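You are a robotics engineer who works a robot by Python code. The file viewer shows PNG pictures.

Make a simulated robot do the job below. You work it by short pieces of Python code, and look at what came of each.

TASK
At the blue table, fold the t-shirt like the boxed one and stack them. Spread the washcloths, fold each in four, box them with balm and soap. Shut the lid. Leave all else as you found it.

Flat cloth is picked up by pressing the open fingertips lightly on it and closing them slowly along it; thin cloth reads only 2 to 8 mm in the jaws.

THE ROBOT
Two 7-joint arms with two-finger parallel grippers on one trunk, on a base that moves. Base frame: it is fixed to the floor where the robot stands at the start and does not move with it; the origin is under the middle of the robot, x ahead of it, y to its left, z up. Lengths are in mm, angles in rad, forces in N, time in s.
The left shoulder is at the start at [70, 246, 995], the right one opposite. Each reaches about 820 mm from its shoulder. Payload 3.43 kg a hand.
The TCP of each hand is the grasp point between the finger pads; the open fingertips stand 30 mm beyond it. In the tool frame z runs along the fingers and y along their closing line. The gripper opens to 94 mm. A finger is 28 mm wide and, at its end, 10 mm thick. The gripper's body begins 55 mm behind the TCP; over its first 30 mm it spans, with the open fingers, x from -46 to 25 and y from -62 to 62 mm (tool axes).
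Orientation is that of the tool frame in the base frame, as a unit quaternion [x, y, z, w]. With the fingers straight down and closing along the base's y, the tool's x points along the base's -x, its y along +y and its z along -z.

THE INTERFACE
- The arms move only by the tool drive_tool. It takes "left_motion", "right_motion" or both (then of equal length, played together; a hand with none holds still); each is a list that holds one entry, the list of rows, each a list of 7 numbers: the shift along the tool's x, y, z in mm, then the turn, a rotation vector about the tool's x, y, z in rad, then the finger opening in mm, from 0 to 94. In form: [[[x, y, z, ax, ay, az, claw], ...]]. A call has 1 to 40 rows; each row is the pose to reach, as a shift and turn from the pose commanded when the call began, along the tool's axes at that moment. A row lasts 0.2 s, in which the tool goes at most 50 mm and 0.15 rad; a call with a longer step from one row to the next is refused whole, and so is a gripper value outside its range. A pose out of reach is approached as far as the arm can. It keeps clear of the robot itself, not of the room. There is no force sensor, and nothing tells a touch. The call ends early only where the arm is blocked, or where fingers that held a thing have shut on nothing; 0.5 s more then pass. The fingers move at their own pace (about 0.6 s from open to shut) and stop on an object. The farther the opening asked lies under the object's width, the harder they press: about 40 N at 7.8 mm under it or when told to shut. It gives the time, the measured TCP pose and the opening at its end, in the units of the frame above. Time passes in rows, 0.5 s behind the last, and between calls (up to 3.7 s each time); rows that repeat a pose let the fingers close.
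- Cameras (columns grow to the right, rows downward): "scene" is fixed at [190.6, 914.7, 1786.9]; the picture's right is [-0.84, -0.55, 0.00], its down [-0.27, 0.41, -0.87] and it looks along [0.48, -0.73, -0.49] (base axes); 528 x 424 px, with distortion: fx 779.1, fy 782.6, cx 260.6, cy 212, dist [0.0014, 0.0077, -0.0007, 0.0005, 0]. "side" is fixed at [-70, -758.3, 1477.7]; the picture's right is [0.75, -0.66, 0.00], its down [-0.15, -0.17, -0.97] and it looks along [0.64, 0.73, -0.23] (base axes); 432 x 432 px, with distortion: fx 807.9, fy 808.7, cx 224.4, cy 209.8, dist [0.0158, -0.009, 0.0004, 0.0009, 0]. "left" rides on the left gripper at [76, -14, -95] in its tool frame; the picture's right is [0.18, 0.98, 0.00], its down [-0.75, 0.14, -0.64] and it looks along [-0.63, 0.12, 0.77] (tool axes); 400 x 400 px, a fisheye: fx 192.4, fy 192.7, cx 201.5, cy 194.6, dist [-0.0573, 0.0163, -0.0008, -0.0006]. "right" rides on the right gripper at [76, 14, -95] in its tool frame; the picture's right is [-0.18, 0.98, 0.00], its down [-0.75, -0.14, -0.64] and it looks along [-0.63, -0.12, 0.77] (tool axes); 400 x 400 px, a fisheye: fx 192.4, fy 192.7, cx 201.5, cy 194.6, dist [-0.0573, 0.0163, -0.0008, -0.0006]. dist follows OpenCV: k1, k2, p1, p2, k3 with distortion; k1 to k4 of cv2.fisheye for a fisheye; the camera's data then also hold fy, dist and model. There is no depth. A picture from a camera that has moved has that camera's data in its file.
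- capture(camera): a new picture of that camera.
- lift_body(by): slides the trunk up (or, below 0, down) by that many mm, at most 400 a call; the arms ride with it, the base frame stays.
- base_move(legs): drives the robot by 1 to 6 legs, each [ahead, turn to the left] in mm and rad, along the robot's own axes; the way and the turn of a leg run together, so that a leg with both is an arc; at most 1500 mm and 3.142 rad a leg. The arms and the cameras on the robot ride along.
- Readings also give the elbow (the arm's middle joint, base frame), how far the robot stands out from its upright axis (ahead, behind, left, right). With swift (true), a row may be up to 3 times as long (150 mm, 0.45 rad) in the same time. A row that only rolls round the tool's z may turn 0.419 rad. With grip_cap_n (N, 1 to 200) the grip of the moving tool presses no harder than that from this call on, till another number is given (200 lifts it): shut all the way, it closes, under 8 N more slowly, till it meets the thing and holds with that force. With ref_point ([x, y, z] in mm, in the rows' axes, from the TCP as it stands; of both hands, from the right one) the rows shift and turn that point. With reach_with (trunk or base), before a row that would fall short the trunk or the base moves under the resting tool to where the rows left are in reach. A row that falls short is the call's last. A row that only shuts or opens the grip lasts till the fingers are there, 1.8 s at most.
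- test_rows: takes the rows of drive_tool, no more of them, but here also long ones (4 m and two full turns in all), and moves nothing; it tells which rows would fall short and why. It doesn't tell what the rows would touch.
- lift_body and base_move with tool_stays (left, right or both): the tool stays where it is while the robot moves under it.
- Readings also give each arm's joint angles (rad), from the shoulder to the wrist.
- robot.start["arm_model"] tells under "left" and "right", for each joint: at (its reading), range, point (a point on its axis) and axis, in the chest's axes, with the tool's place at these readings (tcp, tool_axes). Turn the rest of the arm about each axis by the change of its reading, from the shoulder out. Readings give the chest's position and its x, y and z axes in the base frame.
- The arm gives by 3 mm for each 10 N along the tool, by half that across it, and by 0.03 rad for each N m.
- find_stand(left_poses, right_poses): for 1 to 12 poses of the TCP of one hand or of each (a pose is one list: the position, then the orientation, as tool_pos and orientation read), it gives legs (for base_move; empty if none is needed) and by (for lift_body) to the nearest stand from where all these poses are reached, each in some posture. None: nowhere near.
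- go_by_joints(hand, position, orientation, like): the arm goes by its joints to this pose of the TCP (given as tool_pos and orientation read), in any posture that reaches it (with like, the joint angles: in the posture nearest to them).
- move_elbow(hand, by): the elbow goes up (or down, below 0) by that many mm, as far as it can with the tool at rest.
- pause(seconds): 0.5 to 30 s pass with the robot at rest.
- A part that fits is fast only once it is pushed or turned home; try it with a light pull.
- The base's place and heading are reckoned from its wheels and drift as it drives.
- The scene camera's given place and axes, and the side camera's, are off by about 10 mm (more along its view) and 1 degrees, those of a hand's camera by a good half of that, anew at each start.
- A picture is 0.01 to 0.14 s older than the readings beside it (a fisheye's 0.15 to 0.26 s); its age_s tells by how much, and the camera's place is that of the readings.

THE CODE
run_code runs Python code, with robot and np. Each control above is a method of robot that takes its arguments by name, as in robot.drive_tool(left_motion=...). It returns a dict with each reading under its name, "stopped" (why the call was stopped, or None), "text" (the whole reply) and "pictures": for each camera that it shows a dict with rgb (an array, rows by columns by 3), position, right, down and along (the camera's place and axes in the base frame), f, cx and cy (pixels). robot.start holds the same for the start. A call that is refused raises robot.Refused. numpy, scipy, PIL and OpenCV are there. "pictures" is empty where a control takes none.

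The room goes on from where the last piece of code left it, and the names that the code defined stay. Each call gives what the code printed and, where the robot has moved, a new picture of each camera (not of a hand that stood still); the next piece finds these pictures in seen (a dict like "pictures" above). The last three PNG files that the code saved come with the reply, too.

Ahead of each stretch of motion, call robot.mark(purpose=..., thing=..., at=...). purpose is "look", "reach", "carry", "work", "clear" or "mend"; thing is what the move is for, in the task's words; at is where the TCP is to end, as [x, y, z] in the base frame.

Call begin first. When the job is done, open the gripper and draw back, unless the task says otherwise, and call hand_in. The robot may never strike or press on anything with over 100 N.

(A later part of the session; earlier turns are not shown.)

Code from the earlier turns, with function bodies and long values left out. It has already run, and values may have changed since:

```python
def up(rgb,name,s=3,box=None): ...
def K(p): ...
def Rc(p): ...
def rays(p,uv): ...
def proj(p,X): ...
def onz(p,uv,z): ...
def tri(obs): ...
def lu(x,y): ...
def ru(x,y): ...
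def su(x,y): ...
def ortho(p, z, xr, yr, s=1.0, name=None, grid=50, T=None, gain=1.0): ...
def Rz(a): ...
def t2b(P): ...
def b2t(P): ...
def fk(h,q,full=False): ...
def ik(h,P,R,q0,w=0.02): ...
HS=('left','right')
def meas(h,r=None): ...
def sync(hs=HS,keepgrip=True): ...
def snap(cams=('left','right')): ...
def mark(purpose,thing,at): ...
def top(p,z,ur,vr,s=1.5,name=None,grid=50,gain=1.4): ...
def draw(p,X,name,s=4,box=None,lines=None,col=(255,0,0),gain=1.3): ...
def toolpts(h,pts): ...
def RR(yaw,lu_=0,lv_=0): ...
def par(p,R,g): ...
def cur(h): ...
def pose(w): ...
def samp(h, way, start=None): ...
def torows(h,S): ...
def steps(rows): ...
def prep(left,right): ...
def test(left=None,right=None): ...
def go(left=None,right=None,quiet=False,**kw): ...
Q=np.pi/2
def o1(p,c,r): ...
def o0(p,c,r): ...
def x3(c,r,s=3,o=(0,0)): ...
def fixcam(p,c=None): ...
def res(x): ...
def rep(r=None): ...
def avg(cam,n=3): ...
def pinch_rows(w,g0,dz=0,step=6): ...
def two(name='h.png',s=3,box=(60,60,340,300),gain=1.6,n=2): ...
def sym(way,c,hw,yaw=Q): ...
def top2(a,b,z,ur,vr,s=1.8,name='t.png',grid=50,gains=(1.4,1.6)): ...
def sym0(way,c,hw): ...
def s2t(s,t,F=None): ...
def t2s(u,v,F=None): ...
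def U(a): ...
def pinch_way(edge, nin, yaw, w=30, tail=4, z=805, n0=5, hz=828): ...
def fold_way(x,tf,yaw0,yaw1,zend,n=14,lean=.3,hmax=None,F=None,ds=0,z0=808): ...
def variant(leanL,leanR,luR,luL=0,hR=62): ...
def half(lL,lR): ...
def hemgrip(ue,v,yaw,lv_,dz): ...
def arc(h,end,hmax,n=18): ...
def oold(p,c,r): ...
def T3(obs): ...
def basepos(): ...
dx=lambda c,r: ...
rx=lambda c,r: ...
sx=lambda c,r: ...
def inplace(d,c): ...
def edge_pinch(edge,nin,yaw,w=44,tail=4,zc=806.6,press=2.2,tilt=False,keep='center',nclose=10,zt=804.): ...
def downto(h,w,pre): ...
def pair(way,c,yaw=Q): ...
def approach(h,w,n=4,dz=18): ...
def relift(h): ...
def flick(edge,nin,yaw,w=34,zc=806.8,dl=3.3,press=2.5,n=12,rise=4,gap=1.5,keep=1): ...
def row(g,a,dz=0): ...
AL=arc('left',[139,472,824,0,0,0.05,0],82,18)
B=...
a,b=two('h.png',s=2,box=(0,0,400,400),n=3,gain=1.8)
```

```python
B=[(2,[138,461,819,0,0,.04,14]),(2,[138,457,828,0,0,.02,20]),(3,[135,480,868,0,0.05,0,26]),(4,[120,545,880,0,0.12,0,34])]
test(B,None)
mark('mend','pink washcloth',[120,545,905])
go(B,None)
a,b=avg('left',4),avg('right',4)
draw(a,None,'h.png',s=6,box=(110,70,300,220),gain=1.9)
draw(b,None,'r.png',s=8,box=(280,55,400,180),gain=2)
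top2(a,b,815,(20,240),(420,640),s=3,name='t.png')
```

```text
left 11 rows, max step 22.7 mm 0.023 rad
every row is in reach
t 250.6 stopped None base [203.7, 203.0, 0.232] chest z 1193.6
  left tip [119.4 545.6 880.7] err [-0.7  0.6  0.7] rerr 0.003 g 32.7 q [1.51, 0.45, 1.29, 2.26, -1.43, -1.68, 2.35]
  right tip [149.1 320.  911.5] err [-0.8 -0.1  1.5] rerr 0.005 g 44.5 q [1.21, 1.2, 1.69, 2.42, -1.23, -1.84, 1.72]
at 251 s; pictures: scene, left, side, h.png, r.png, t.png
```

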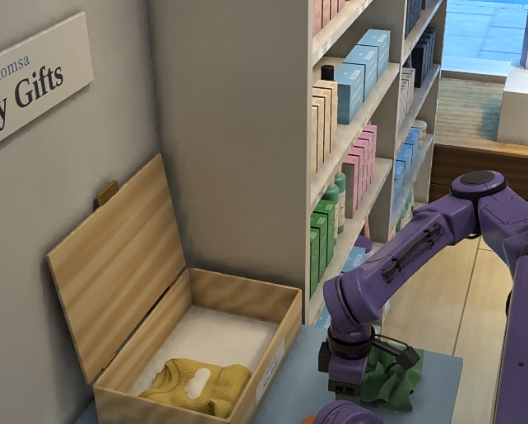

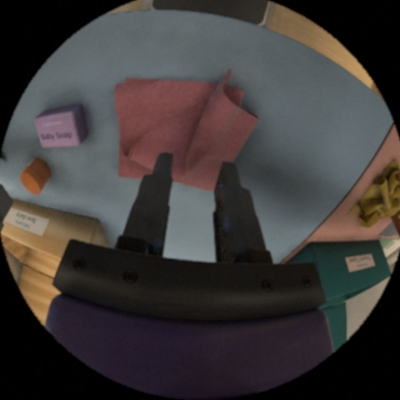

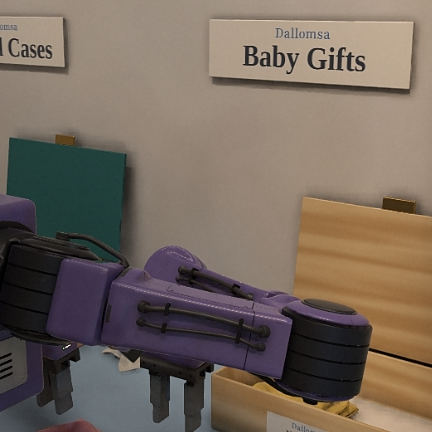

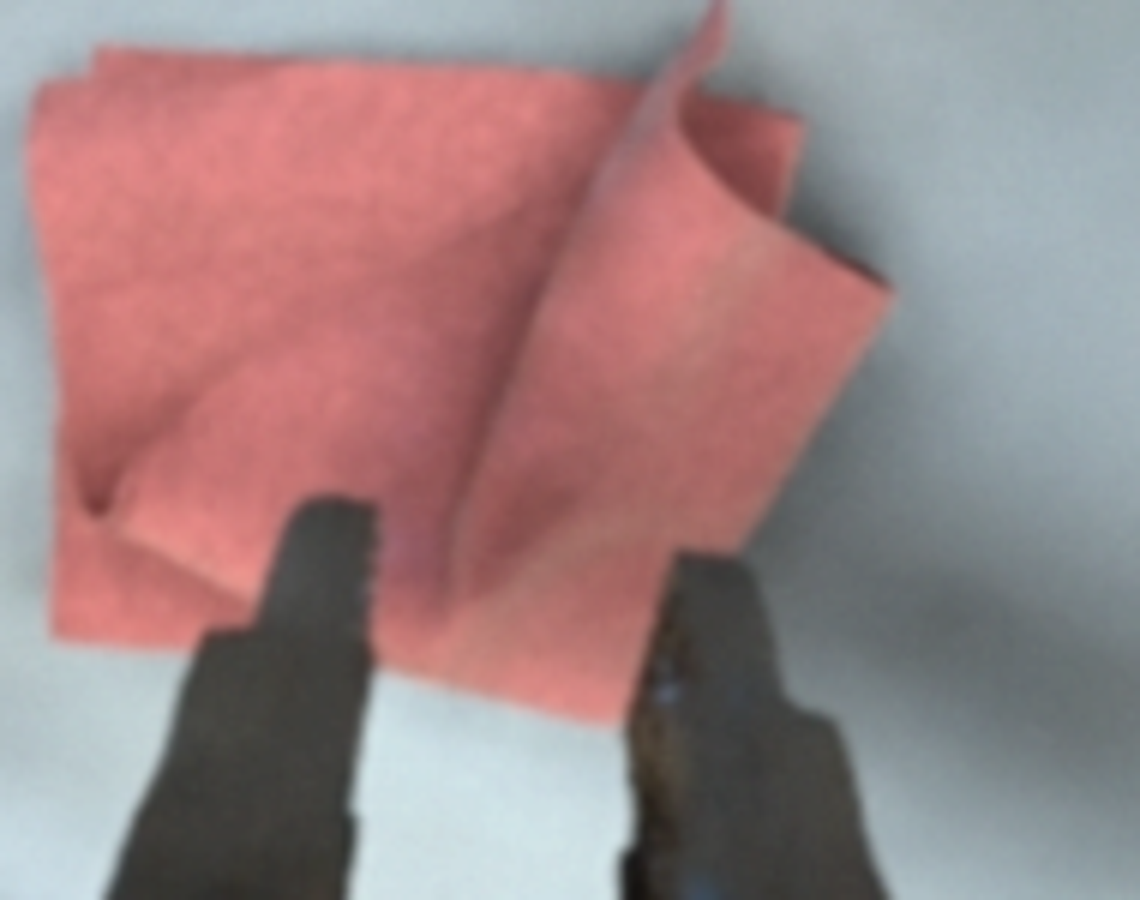

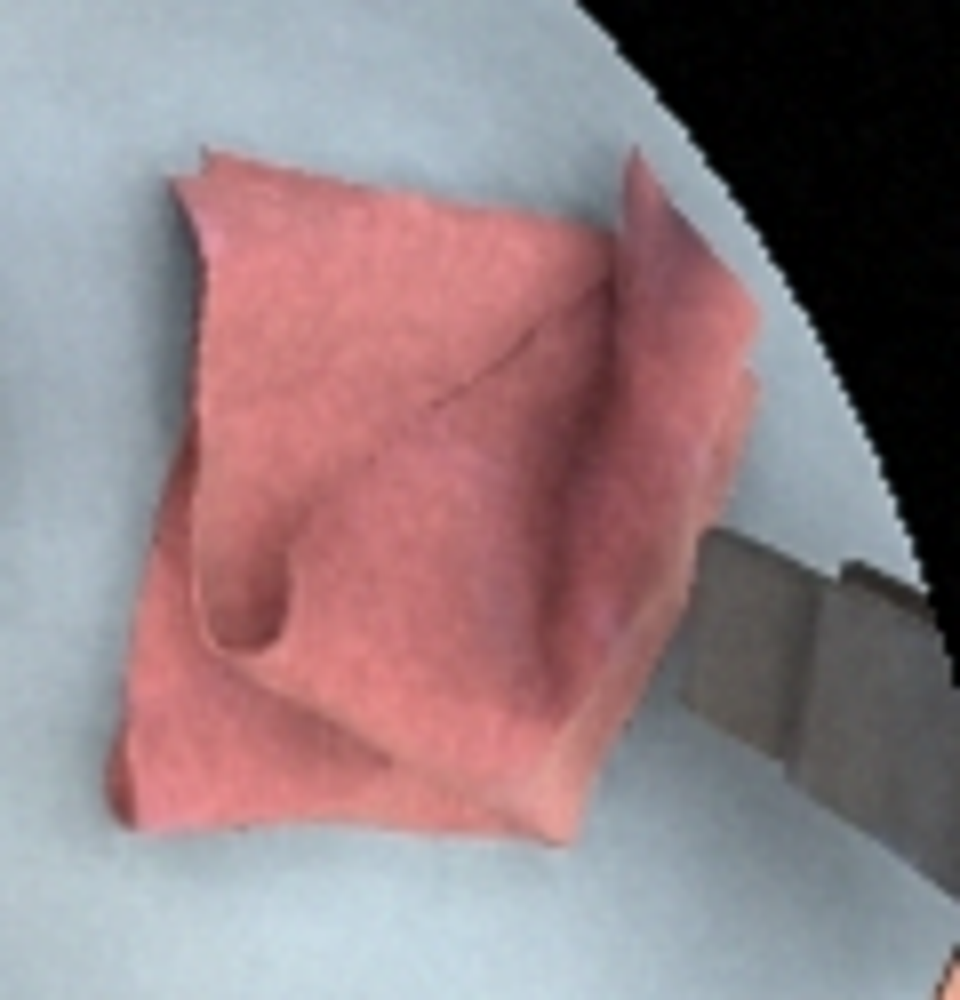

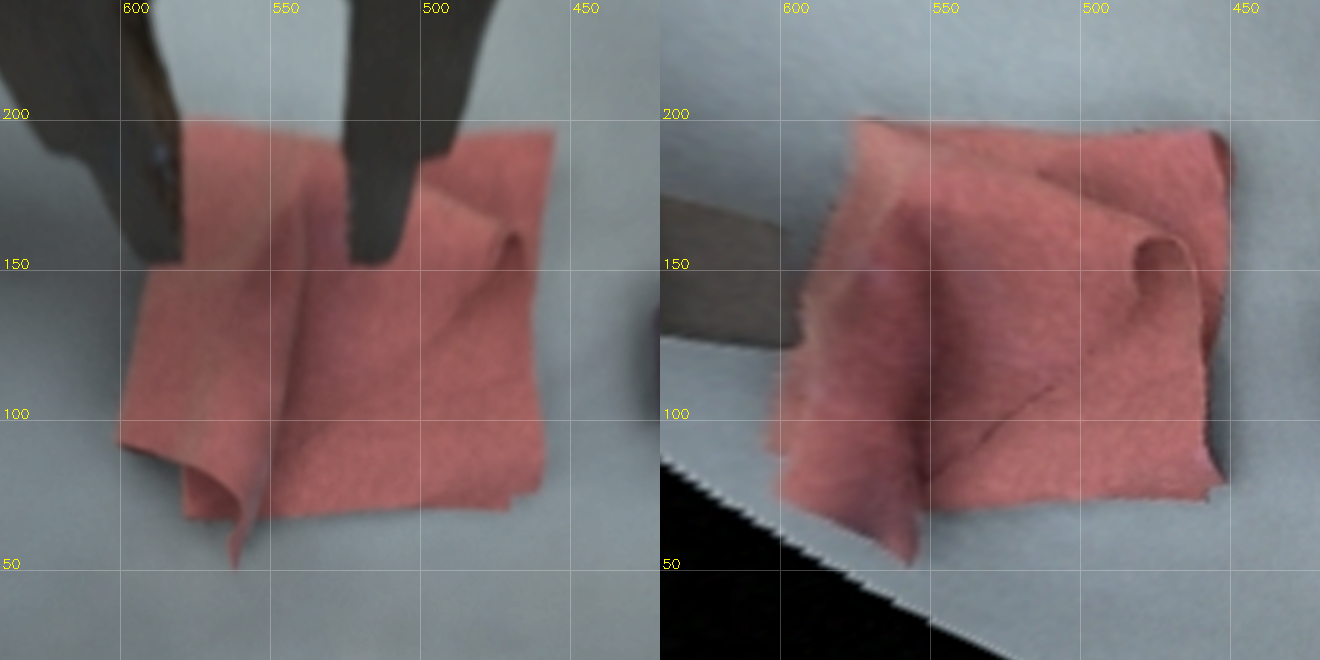

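```python
draw(a,None,'h.png',s=12,box=(195,55,275,135),gain=1.9)
p=avg('side',4); draw(p,None,'s.png',s=8,box=(20,380,140,432),gain=1.6)
print(T3([(a,(230.0,68.0)),(b,(359.0,72.8))]))
print(T3([(a,(110+893/6-.5,70+292/6-.5)),(b,(280+757/8-.5,55+375/8-.5))]))
print(T3([(a,(110+95/6-.5,70+515/6-.5)),(b,(280+245/8-.5,55+652/8-.5))]))
```

```text
(array([ 50.8, 562.8, 809.3]), [0.1, 0.1])
(array([ 89.5, 599. , 819.2]), [1.3, 1.3])
(array([158.2, 470.6, 820.3]), [0.3, 0.3])
at 251 s; pictures: h.png, s.png
```

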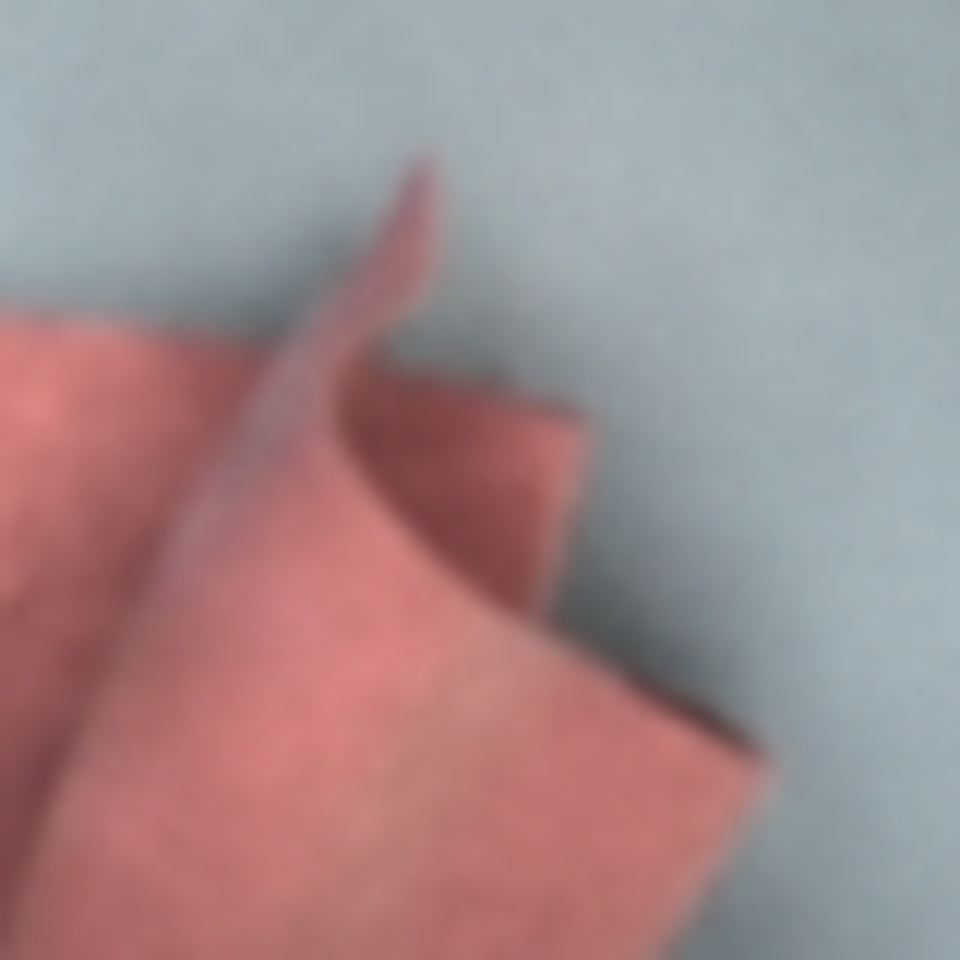

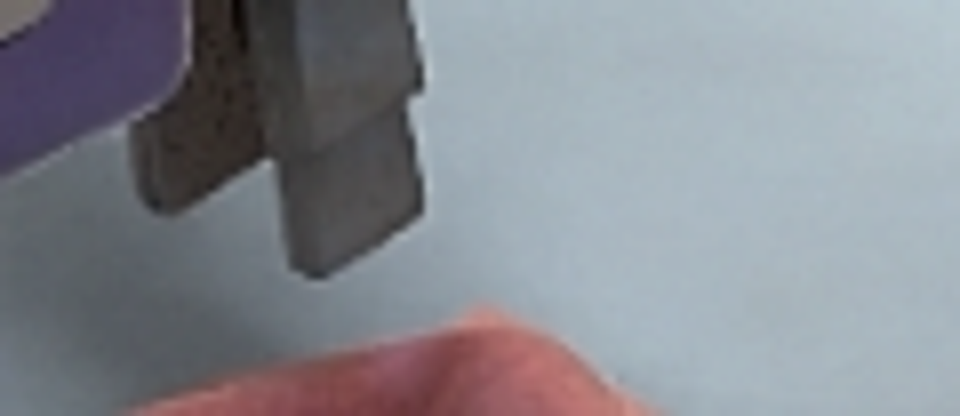

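```python
am=robot.start['arm_model']
for h in HS:
    print(h,[ (np.round(j['range'],2).tolist()) for j in (am[h]['joints'] if 'joints' in am[h] else [])], am[h].keys())
L=[(4,[60,561,845,-.25,0.08,0,24]),(3,[58,561,809,-.25,0.05,0,24]),(3,[58,561,809.1,-.25,0.05,0,0]),(4,[85,545,860,-.1,0.05,0,0]),(4,[115,505,880,0.1,0.05,0,0]),(6,[84,466,826,0.3,.05,0,0])]
test(L,None)
R=[(8,[60,561,845,-.25,0.08,0,24])]+L[1:-1]+[(6,[84,466,826,0.7,.05,0,0])]
L2=[(8,[250,700,920,-.3,0,0,30])]
test(L2,R)
```

```text
left [] dict_keys(['at', 'range', 'point', 'axis', 'slides', 'tcp', 'tool_axes'])
right [] dict_keys(['at', 'range', 'point', 'axis', 'slides', 'tcp', 'tool_axes'])
left 24 rows, max step 23.8 mm 0.087 rad
every row is in reach
left 28 rows, max step 38.2 mm 0.059 rad
right 28 rows, max step 48.4 mm 0.135 rad
every row is in reach
at 251 s; pictures: scene, side
```

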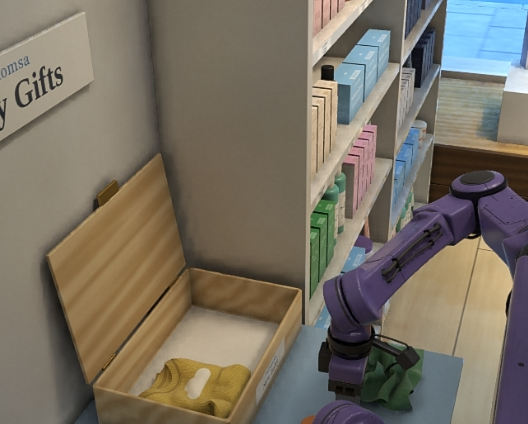

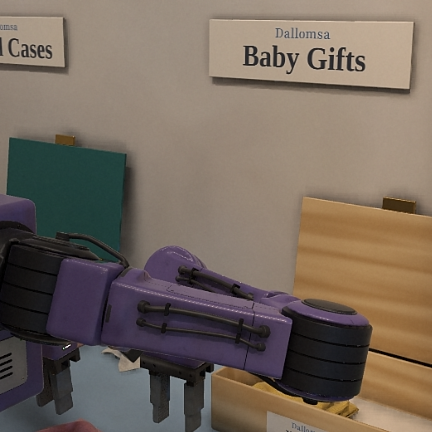

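```python
L=[(5,[56,560,848,-.15,0.05,0,24]),(4,[55.5,560,809,-.15,0.02,0,22]),(3,[55.5,560,809.1,-.15,0.02,0,0]),(2,[55.5,560,809.2,-.15,0.02,0,0])]
mark('mend','pink washcloth',[55,560,834])
go(L,None)
a,b=avg('left',3),avg('right',3)
draw(a,None,'h.png',s=4,box=(60,80,320,260),gain=1.9)
draw(b,None,'r.png',s=7,box=(280,45,400,180),gain=2)
```

```text
t 258.8 stopped None base [203.7, 203.0, 0.232] chest z 1194.2
  left tip [ 55.2 560.1 809. ] err [-0.4  0.  -0.2] rerr 0.006 g 6.5 q [1.34, 0.46, 1.14, 2.28, -1.64, -1.6, 2.24]
  right tip [149.2 320.  911.5] err [-0.7 -0.1  1.5] rerr 0.005 g 44.5 q [1.2, 1.2, 1.69, 2.42, -1.24, -1.84, 1.72]
at 259 s; pictures: scene, left, side, h.png, r.png
```

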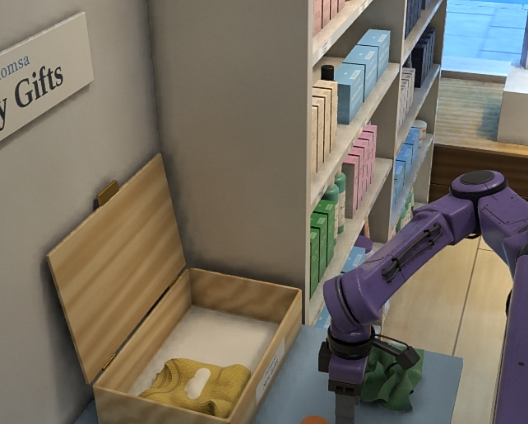

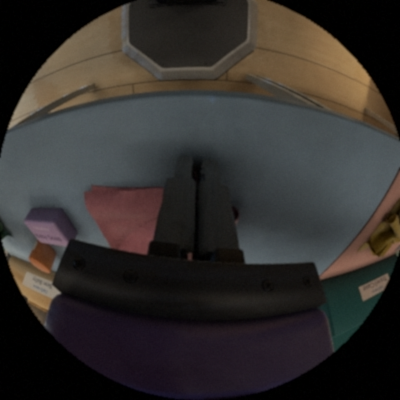

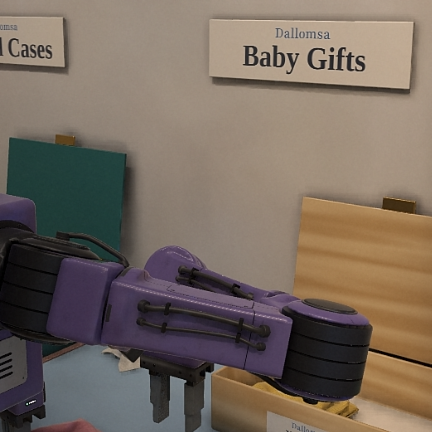

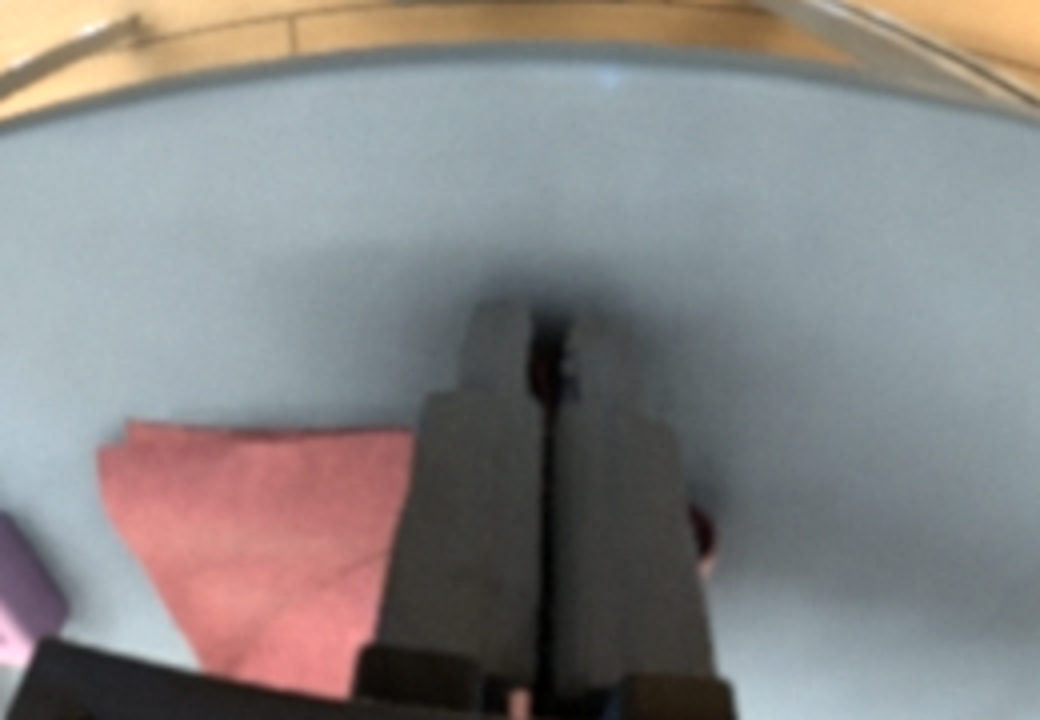

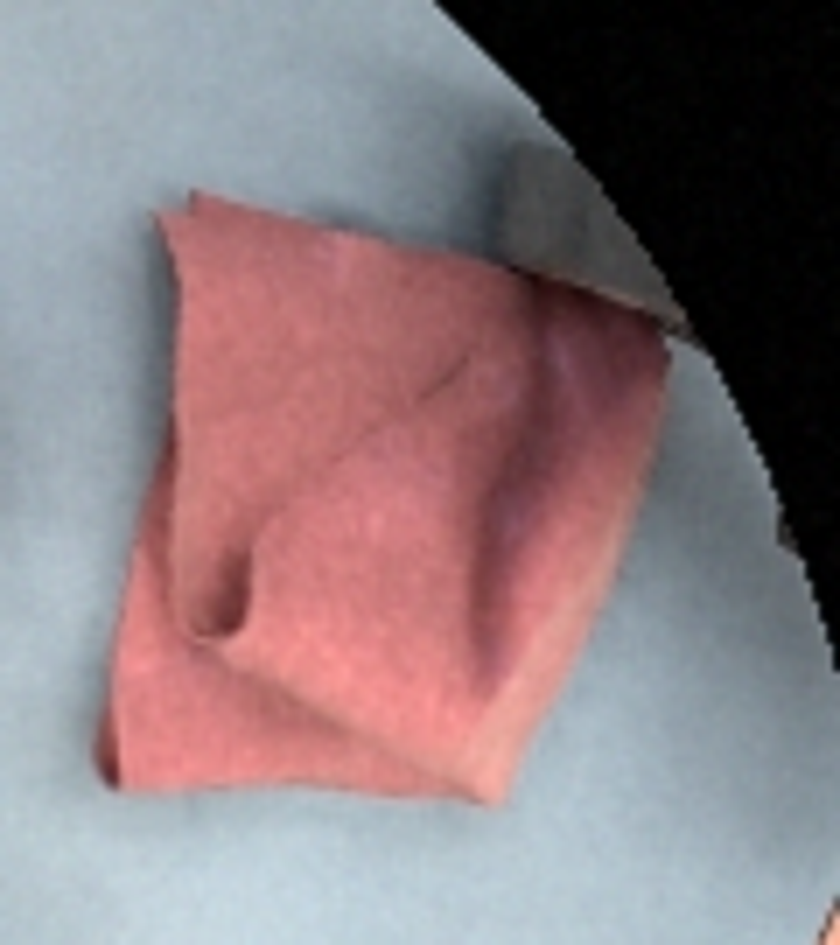

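```python
L=[(2,[60,557,826,-.15,0.03,0,0]),(3,[78,542,848,-.08,0.05,0,0])]
go(L,None)
a,b=avg('left',3),avg('right',3)
draw(a,None,'h.png',s=4,box=(60,80,320,260),gain=1.9)
draw(b,None,'r.png',s=7,box=(280,45,400,180),gain=2)
```

```text
t 260.2 stopped None base [203.7, 203.0, 0.232] chest z 1194.5
  left tip [ 77.9 542.9 848.6] err [-0.1  0.7  0.6] rerr 0.008 g 6.5 q [1.42, 0.42, 1.24, 2.26, -1.48, -1.66, 2.33]
  right tip [149.4 319.7 911.5] err [-0.5 -0.3  1.5] rerr 0.005 g 44.5 q [1.2, 1.2, 1.69, 2.42, -1.24, -1.84, 1.72]
at 260 s; pictures: scene, left, side, h.png, r.png
```

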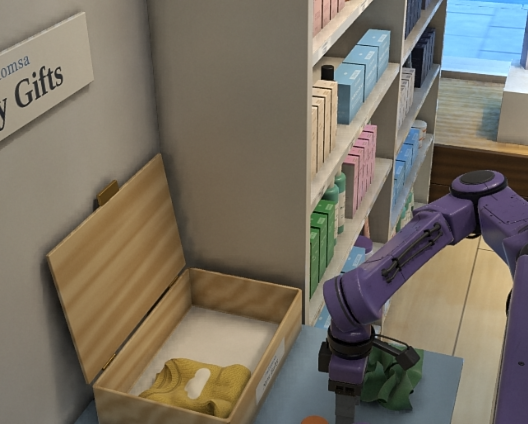

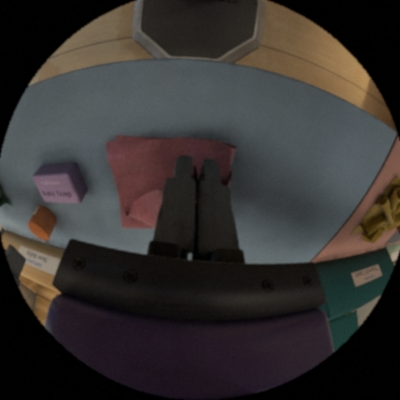

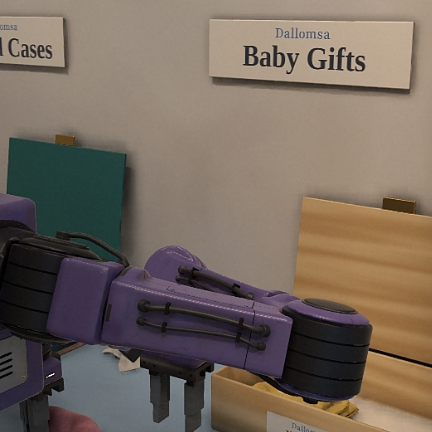

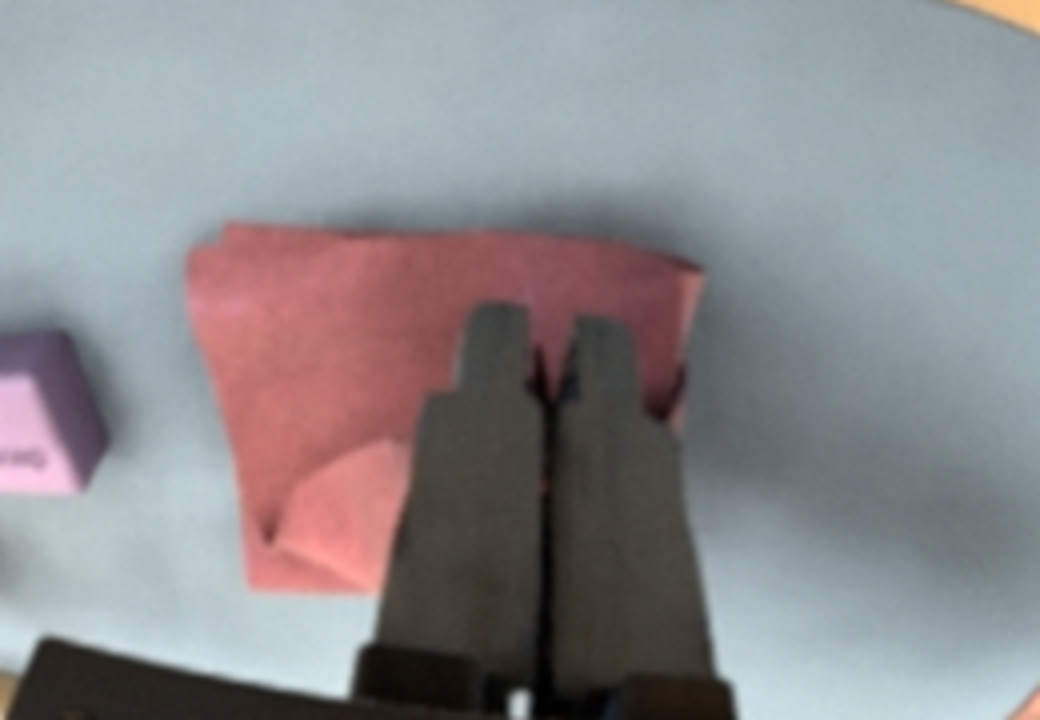

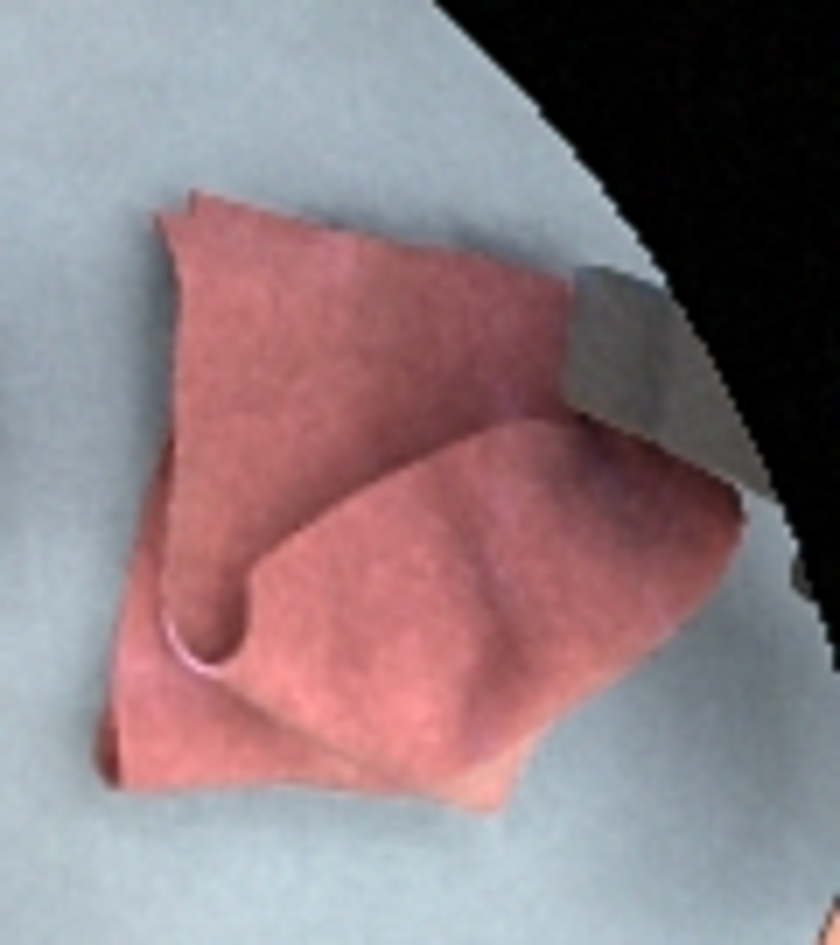

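```python
L=[(4,[112,505,866,0.1,0.05,0.03,0]),(3,[112,475,850,0.25,0.05,0.08,0]),(4,[84,467,824,0.35,0.05,0.12,0])]
test(L,None)
mark('mend','pink washcloth',[84,467,849])
go(L,None)
a,b=avg('left',3),avg('right',3)
draw(a,None,'h.png',s=4,box=(60,80,320,260),gain=1.9)
draw(b,None,'r.png',s=7,box=(280,45,400,180),gain=2)
```

```text
left 11 rows, max step 18.1 mm 0.059 rad
every row is in reach
t 263.0 stopped None base [203.7, 203.0, 0.232] chest z 1194.6
  left tip [ 84.  467.5 823.8] err [ 0.   0.5 -0.2] rerr 0.006 g 5.5 q [1.44, 0.02, 1.19, 1.92, -1.33, -1.67, 2.79]
  right tip [149.2 320.  911.4] err [-0.7 -0.1  1.4] rerr 0.005 g 44.5 q [1.2, 1.2, 1.69, 2.42, -1.24, -1.84, 1.72]
at 264 s; pictures: scene, left, side, h.png, r.png
```

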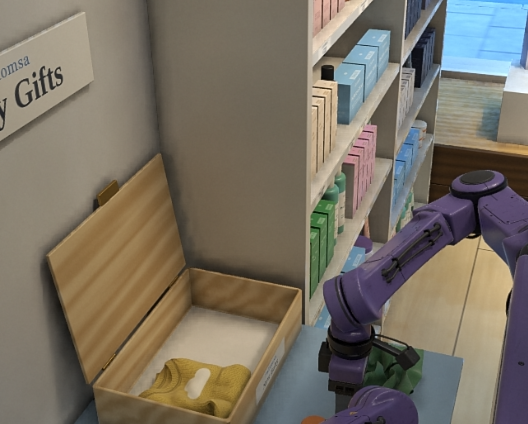

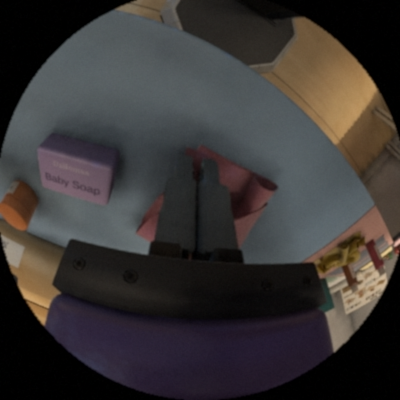

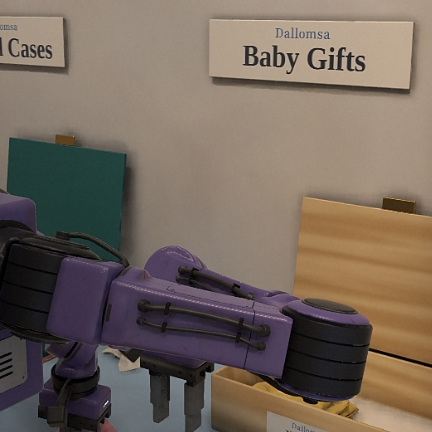

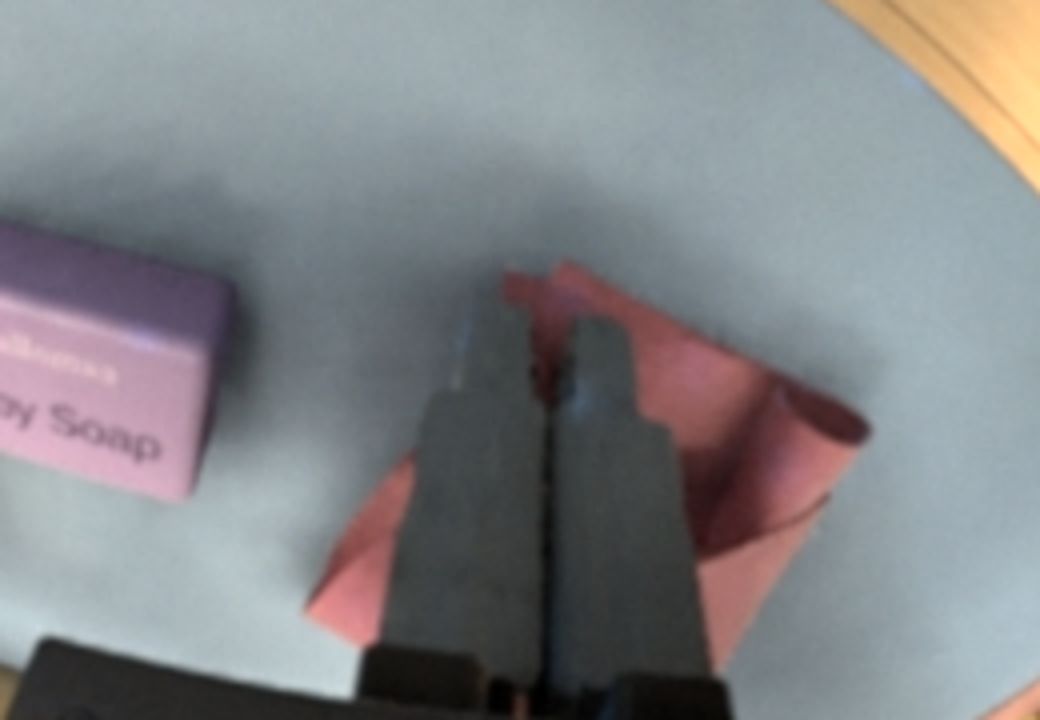

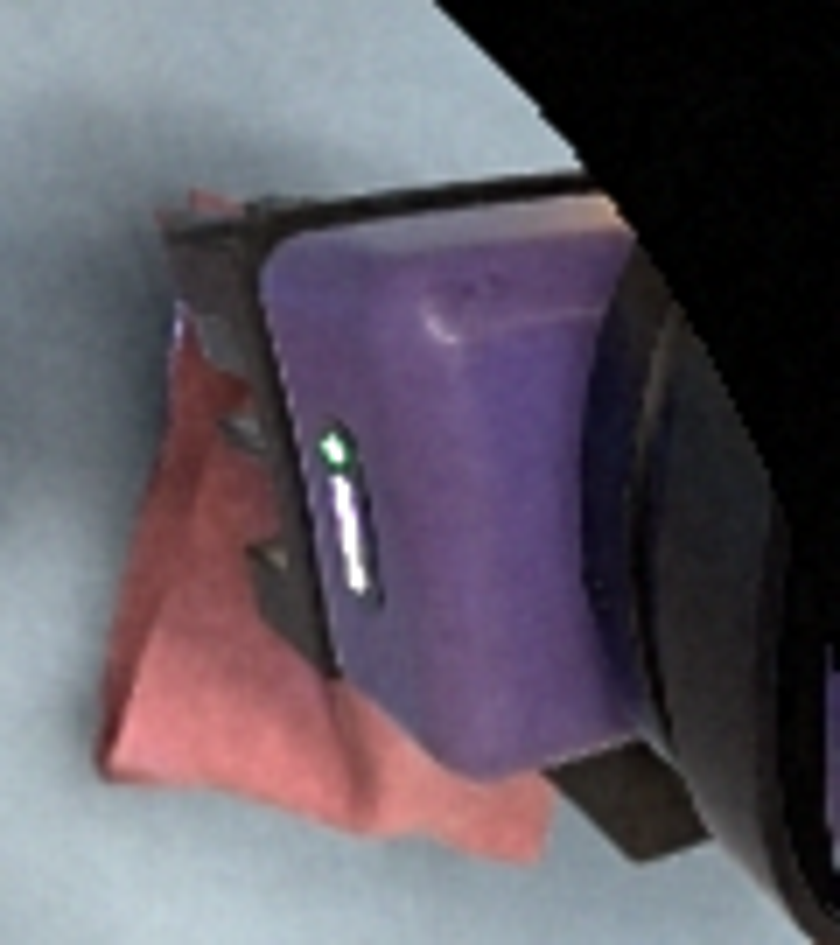

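```python
L=[(2,[78,465,824,0.35,0.05,0.12,18]),(2,[66,463,832,0.33,0.05,0.1,24]),(3,[72,480,872,0.2,0.05,0.05,30]),(5,[150,590,900,-0.1,0.05,0,34])]
test(L,None)
mark('clear','pink washcloth',[150,590,925])
go(L,None)
a,b=avg('left',4),avg('right',4)
draw(a,None,'h.png',s=6,box=(80,50,270,200),gain=1.9)
draw(b,None,'r.png',s=7,box=(280,45,400,180),gain=2)
top2(a,b,818,(20,240),(420,640),s=3,name='t.png')
```

```text
left 12 rows, max step 38.5 mm 0.079 rad
every row is in reach
t 271.4 stopped None base [203.7, 203.0, 0.232] chest z 1193.3
  left tip [149.9 590.1 900.4] err [-0.1 -0.   0.4] rerr 0.004 g 32.5 q [1.52, 0.65, 1.36, 2.25, -1.29, -1.7, 2.02]
  right tip [149.3 319.8 911.4] err [-0.6 -0.2  1.4] rerr 0.005 g 44.5 q [1.21, 1.2, 1.69, 2.42, -1.23, -1.84, 1.72]
at 271 s; pictures: scene, left, side, h.png, r.png, t.png
```

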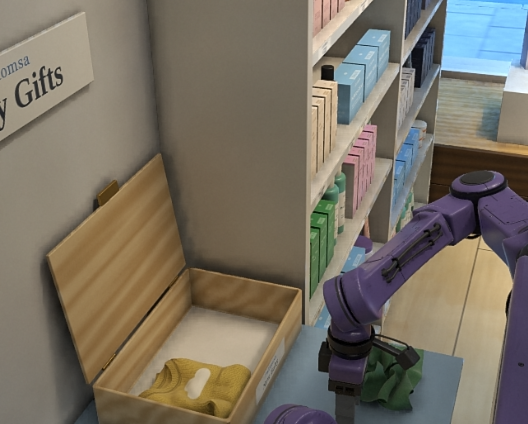

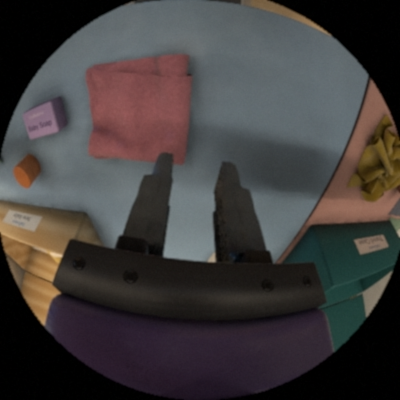

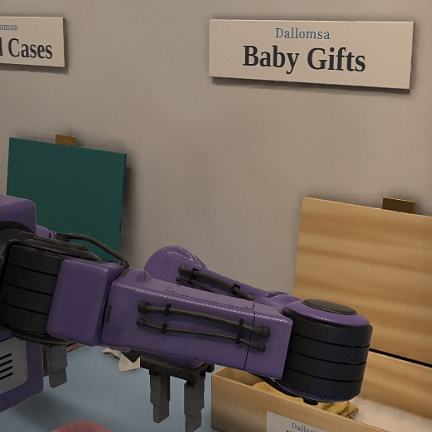

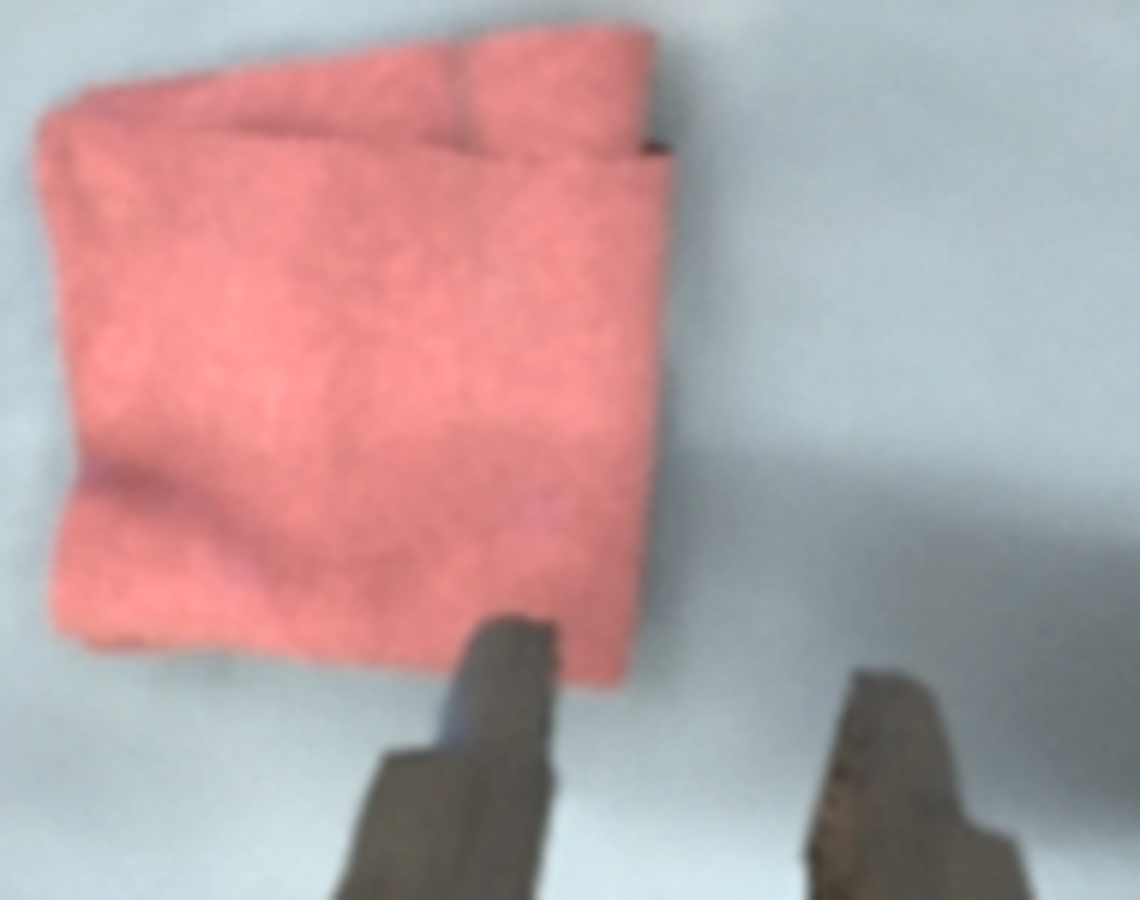

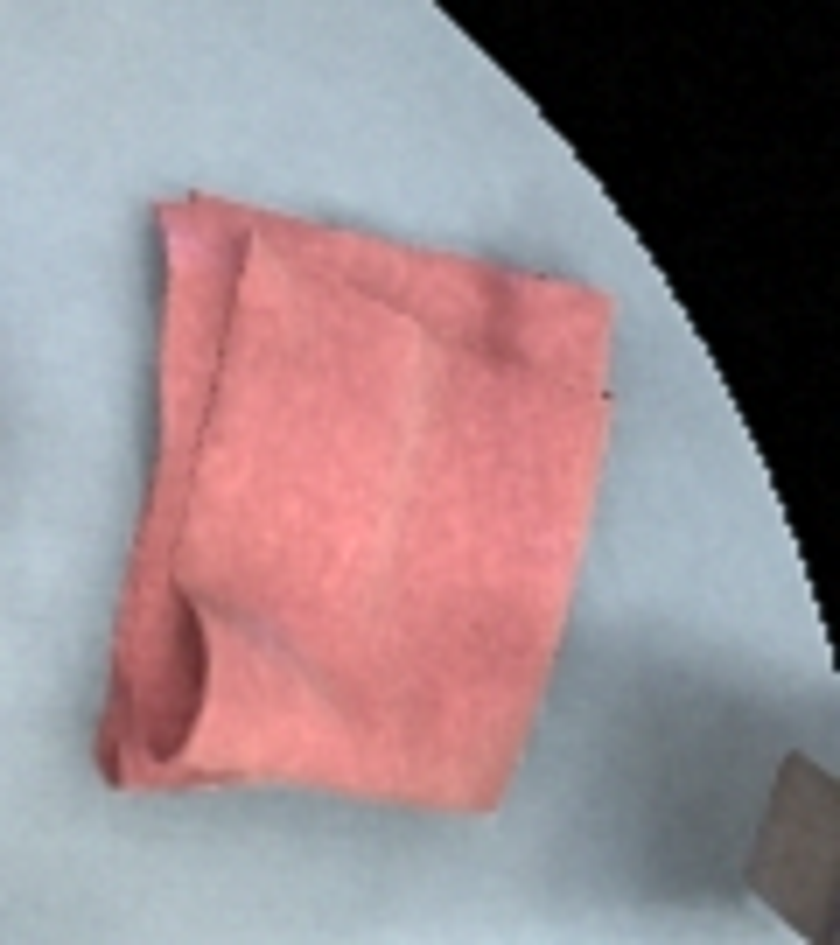

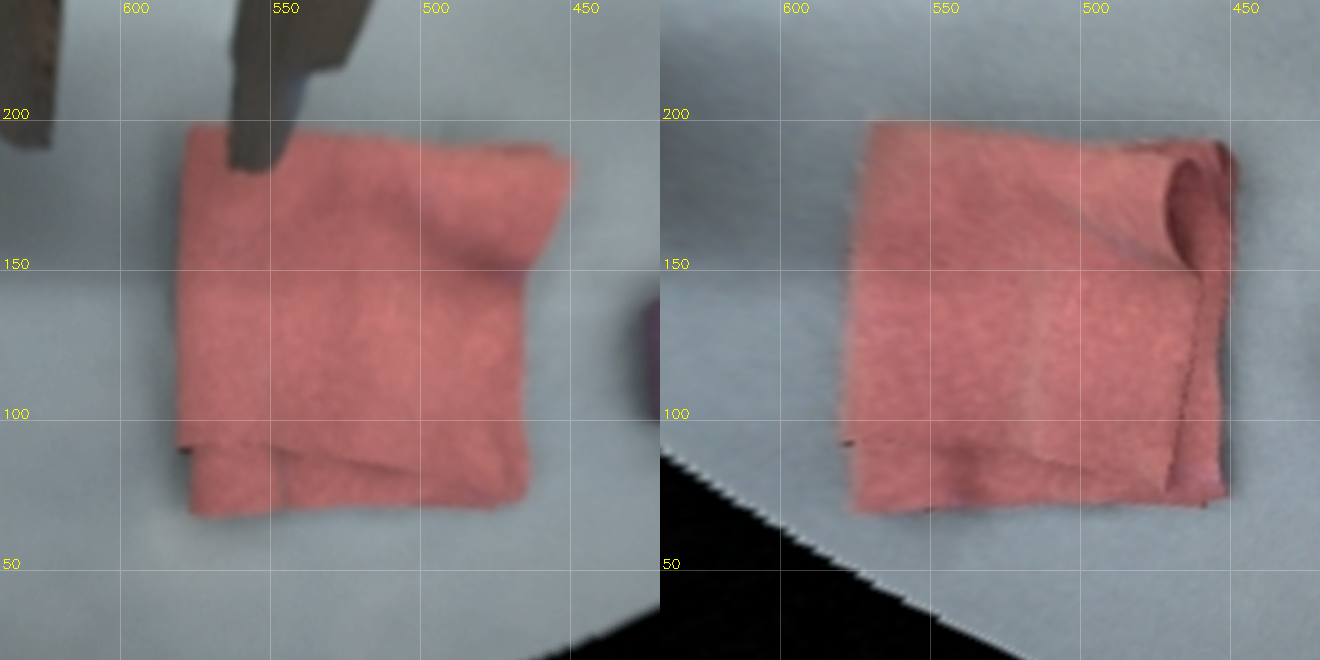

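```python
def spine_pinch(edge,nin,yaw,w=44,zc=816.5,press=3.,amax=.4,nclose=7,zt=805.,gmin=8,gap=1.5,keep=0.):
    # outer finger just behind the edge and low, inner finger pressing on top; keep>0: the inner finger moves less
    edge=np.array(edge,float); nin=np.array(nin,float); nin/=np.linalg.norm(nin); rows=[]
    for k in range(0,nclose+3):
        f=min(k/nclose,1); g=w*(1-f); gg=max(g,gmin)
        a=min(np.arcsin(min((zc-zt)/(gg+8),.9)),amax)
        c=edge+nin*(-gap+w/2+keep*(w-gg)/2)
        z=zc-np.sin(a)*gg/2-press+.02*k
        rows.append([*c,z,yaw,*(a*nin),g])
    return np.array(rows)
SP=spine_pinch((140,581),(0,-1),0,w=46,amax=.36)
print(np.round(SP,2))
w0=SP[0].copy(); w0[2]=850
L=[(6,[230,690,930,-.4,0.05,0,34]),(8,[330,730,930,-.8,0.1,0,42])]
R=[(6,[150,420,905,0.05,0,-.1,46]),(8,w0)]
SR=np.vstack([samp('right',R),samp('right',[(4,SP[0])],w0),SP])
test(L,SR)
C=[(4,[140,545,870,0,0,-.2,0]),(5,[160,470,975,0.3,0,-.1,0]),(7,[300,290,1030,0.9,0.15,0,0]),(7,[480,140,1015,Q,0.35,0,0]),(4,[530,130,935,Q,.4,0,0]),(4,[490,130,875,Q,.38,0,0]),(4,[440,130,826,Q,.36,0,0])]
SC=samp('right',C,SP[-1])
test(L,np.vstack([SR,SC]))
```

```text
[[140.  559.5 808.6   0.    0.   -0.2  46. ]
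 [140.  559.5 808.7   0.    0.   -0.2  39.4]
 [140.  559.5 808.9   0.    0.   -0.3  32.9]
 [140.  559.5 809.1   0.    0.   -0.3  26.3]
 [140.  559.5 810.1   0.    0.   -0.4  19.7]
 [140.  559.5 811.3   0.    0.   -0.4  13.1]
 [140.  559.5 812.2   0.    0.   -0.4   6.6]
 [140.  559.5 812.2   0.    0.   -0.4   0. ]
 [140.  559.5 812.2   0.    0.   -0.4   0. ]
 [140.  559.5 812.3   0.    0.   -0.4   0. ]]
left 28 rows, max step 29.8 mm 0.067 rad
right 28 rows, max step 25.3 mm 0.057 rad
every row is in reach
left 63 rows, max step 29.8 mm 0.067 rad
right 63 rows, max step 39.0 mm 0.131 rad
every row is in reach
at 271 s; pictures: scene, side
```

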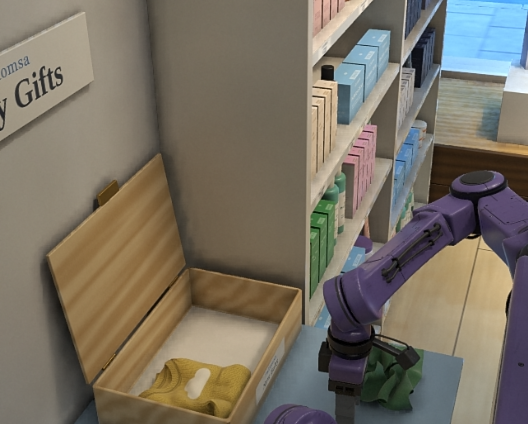

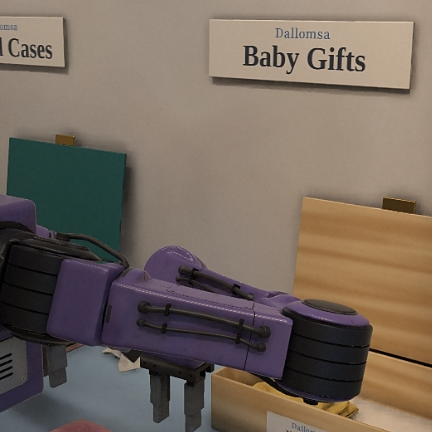

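```python
mark('reach','pink washcloth',[140,567,835])
go(L,SR)
a,b=avg('left',3),avg('right',3)
draw(b,None,'h.png',s=4,box=(60,60,340,260),gain=1.9)
draw(a,None,'l.png',s=2.5,gain=1.7)
```

```text
t 277.8 stopped None base [203.7, 203.0, 0.232] chest z 1195.0
  left tip [329.5 730.1 930.7] err [-0.6  0.   0.7] rerr 0.004 g 42.6 q [1.46, 0.88, 1.57, 1.79, -1.22, -1.73, 0.63]
  right tip [138.5 559.8 815.3] err [-1.3  0.3  3. ] rerr 0.006 g 3.8 q [1.25, -0.02, 1.33, 1.58, -1.12, -2.12, 2.43]
at 278 s; pictures: scene, right, left, side, h.png, l.png
```

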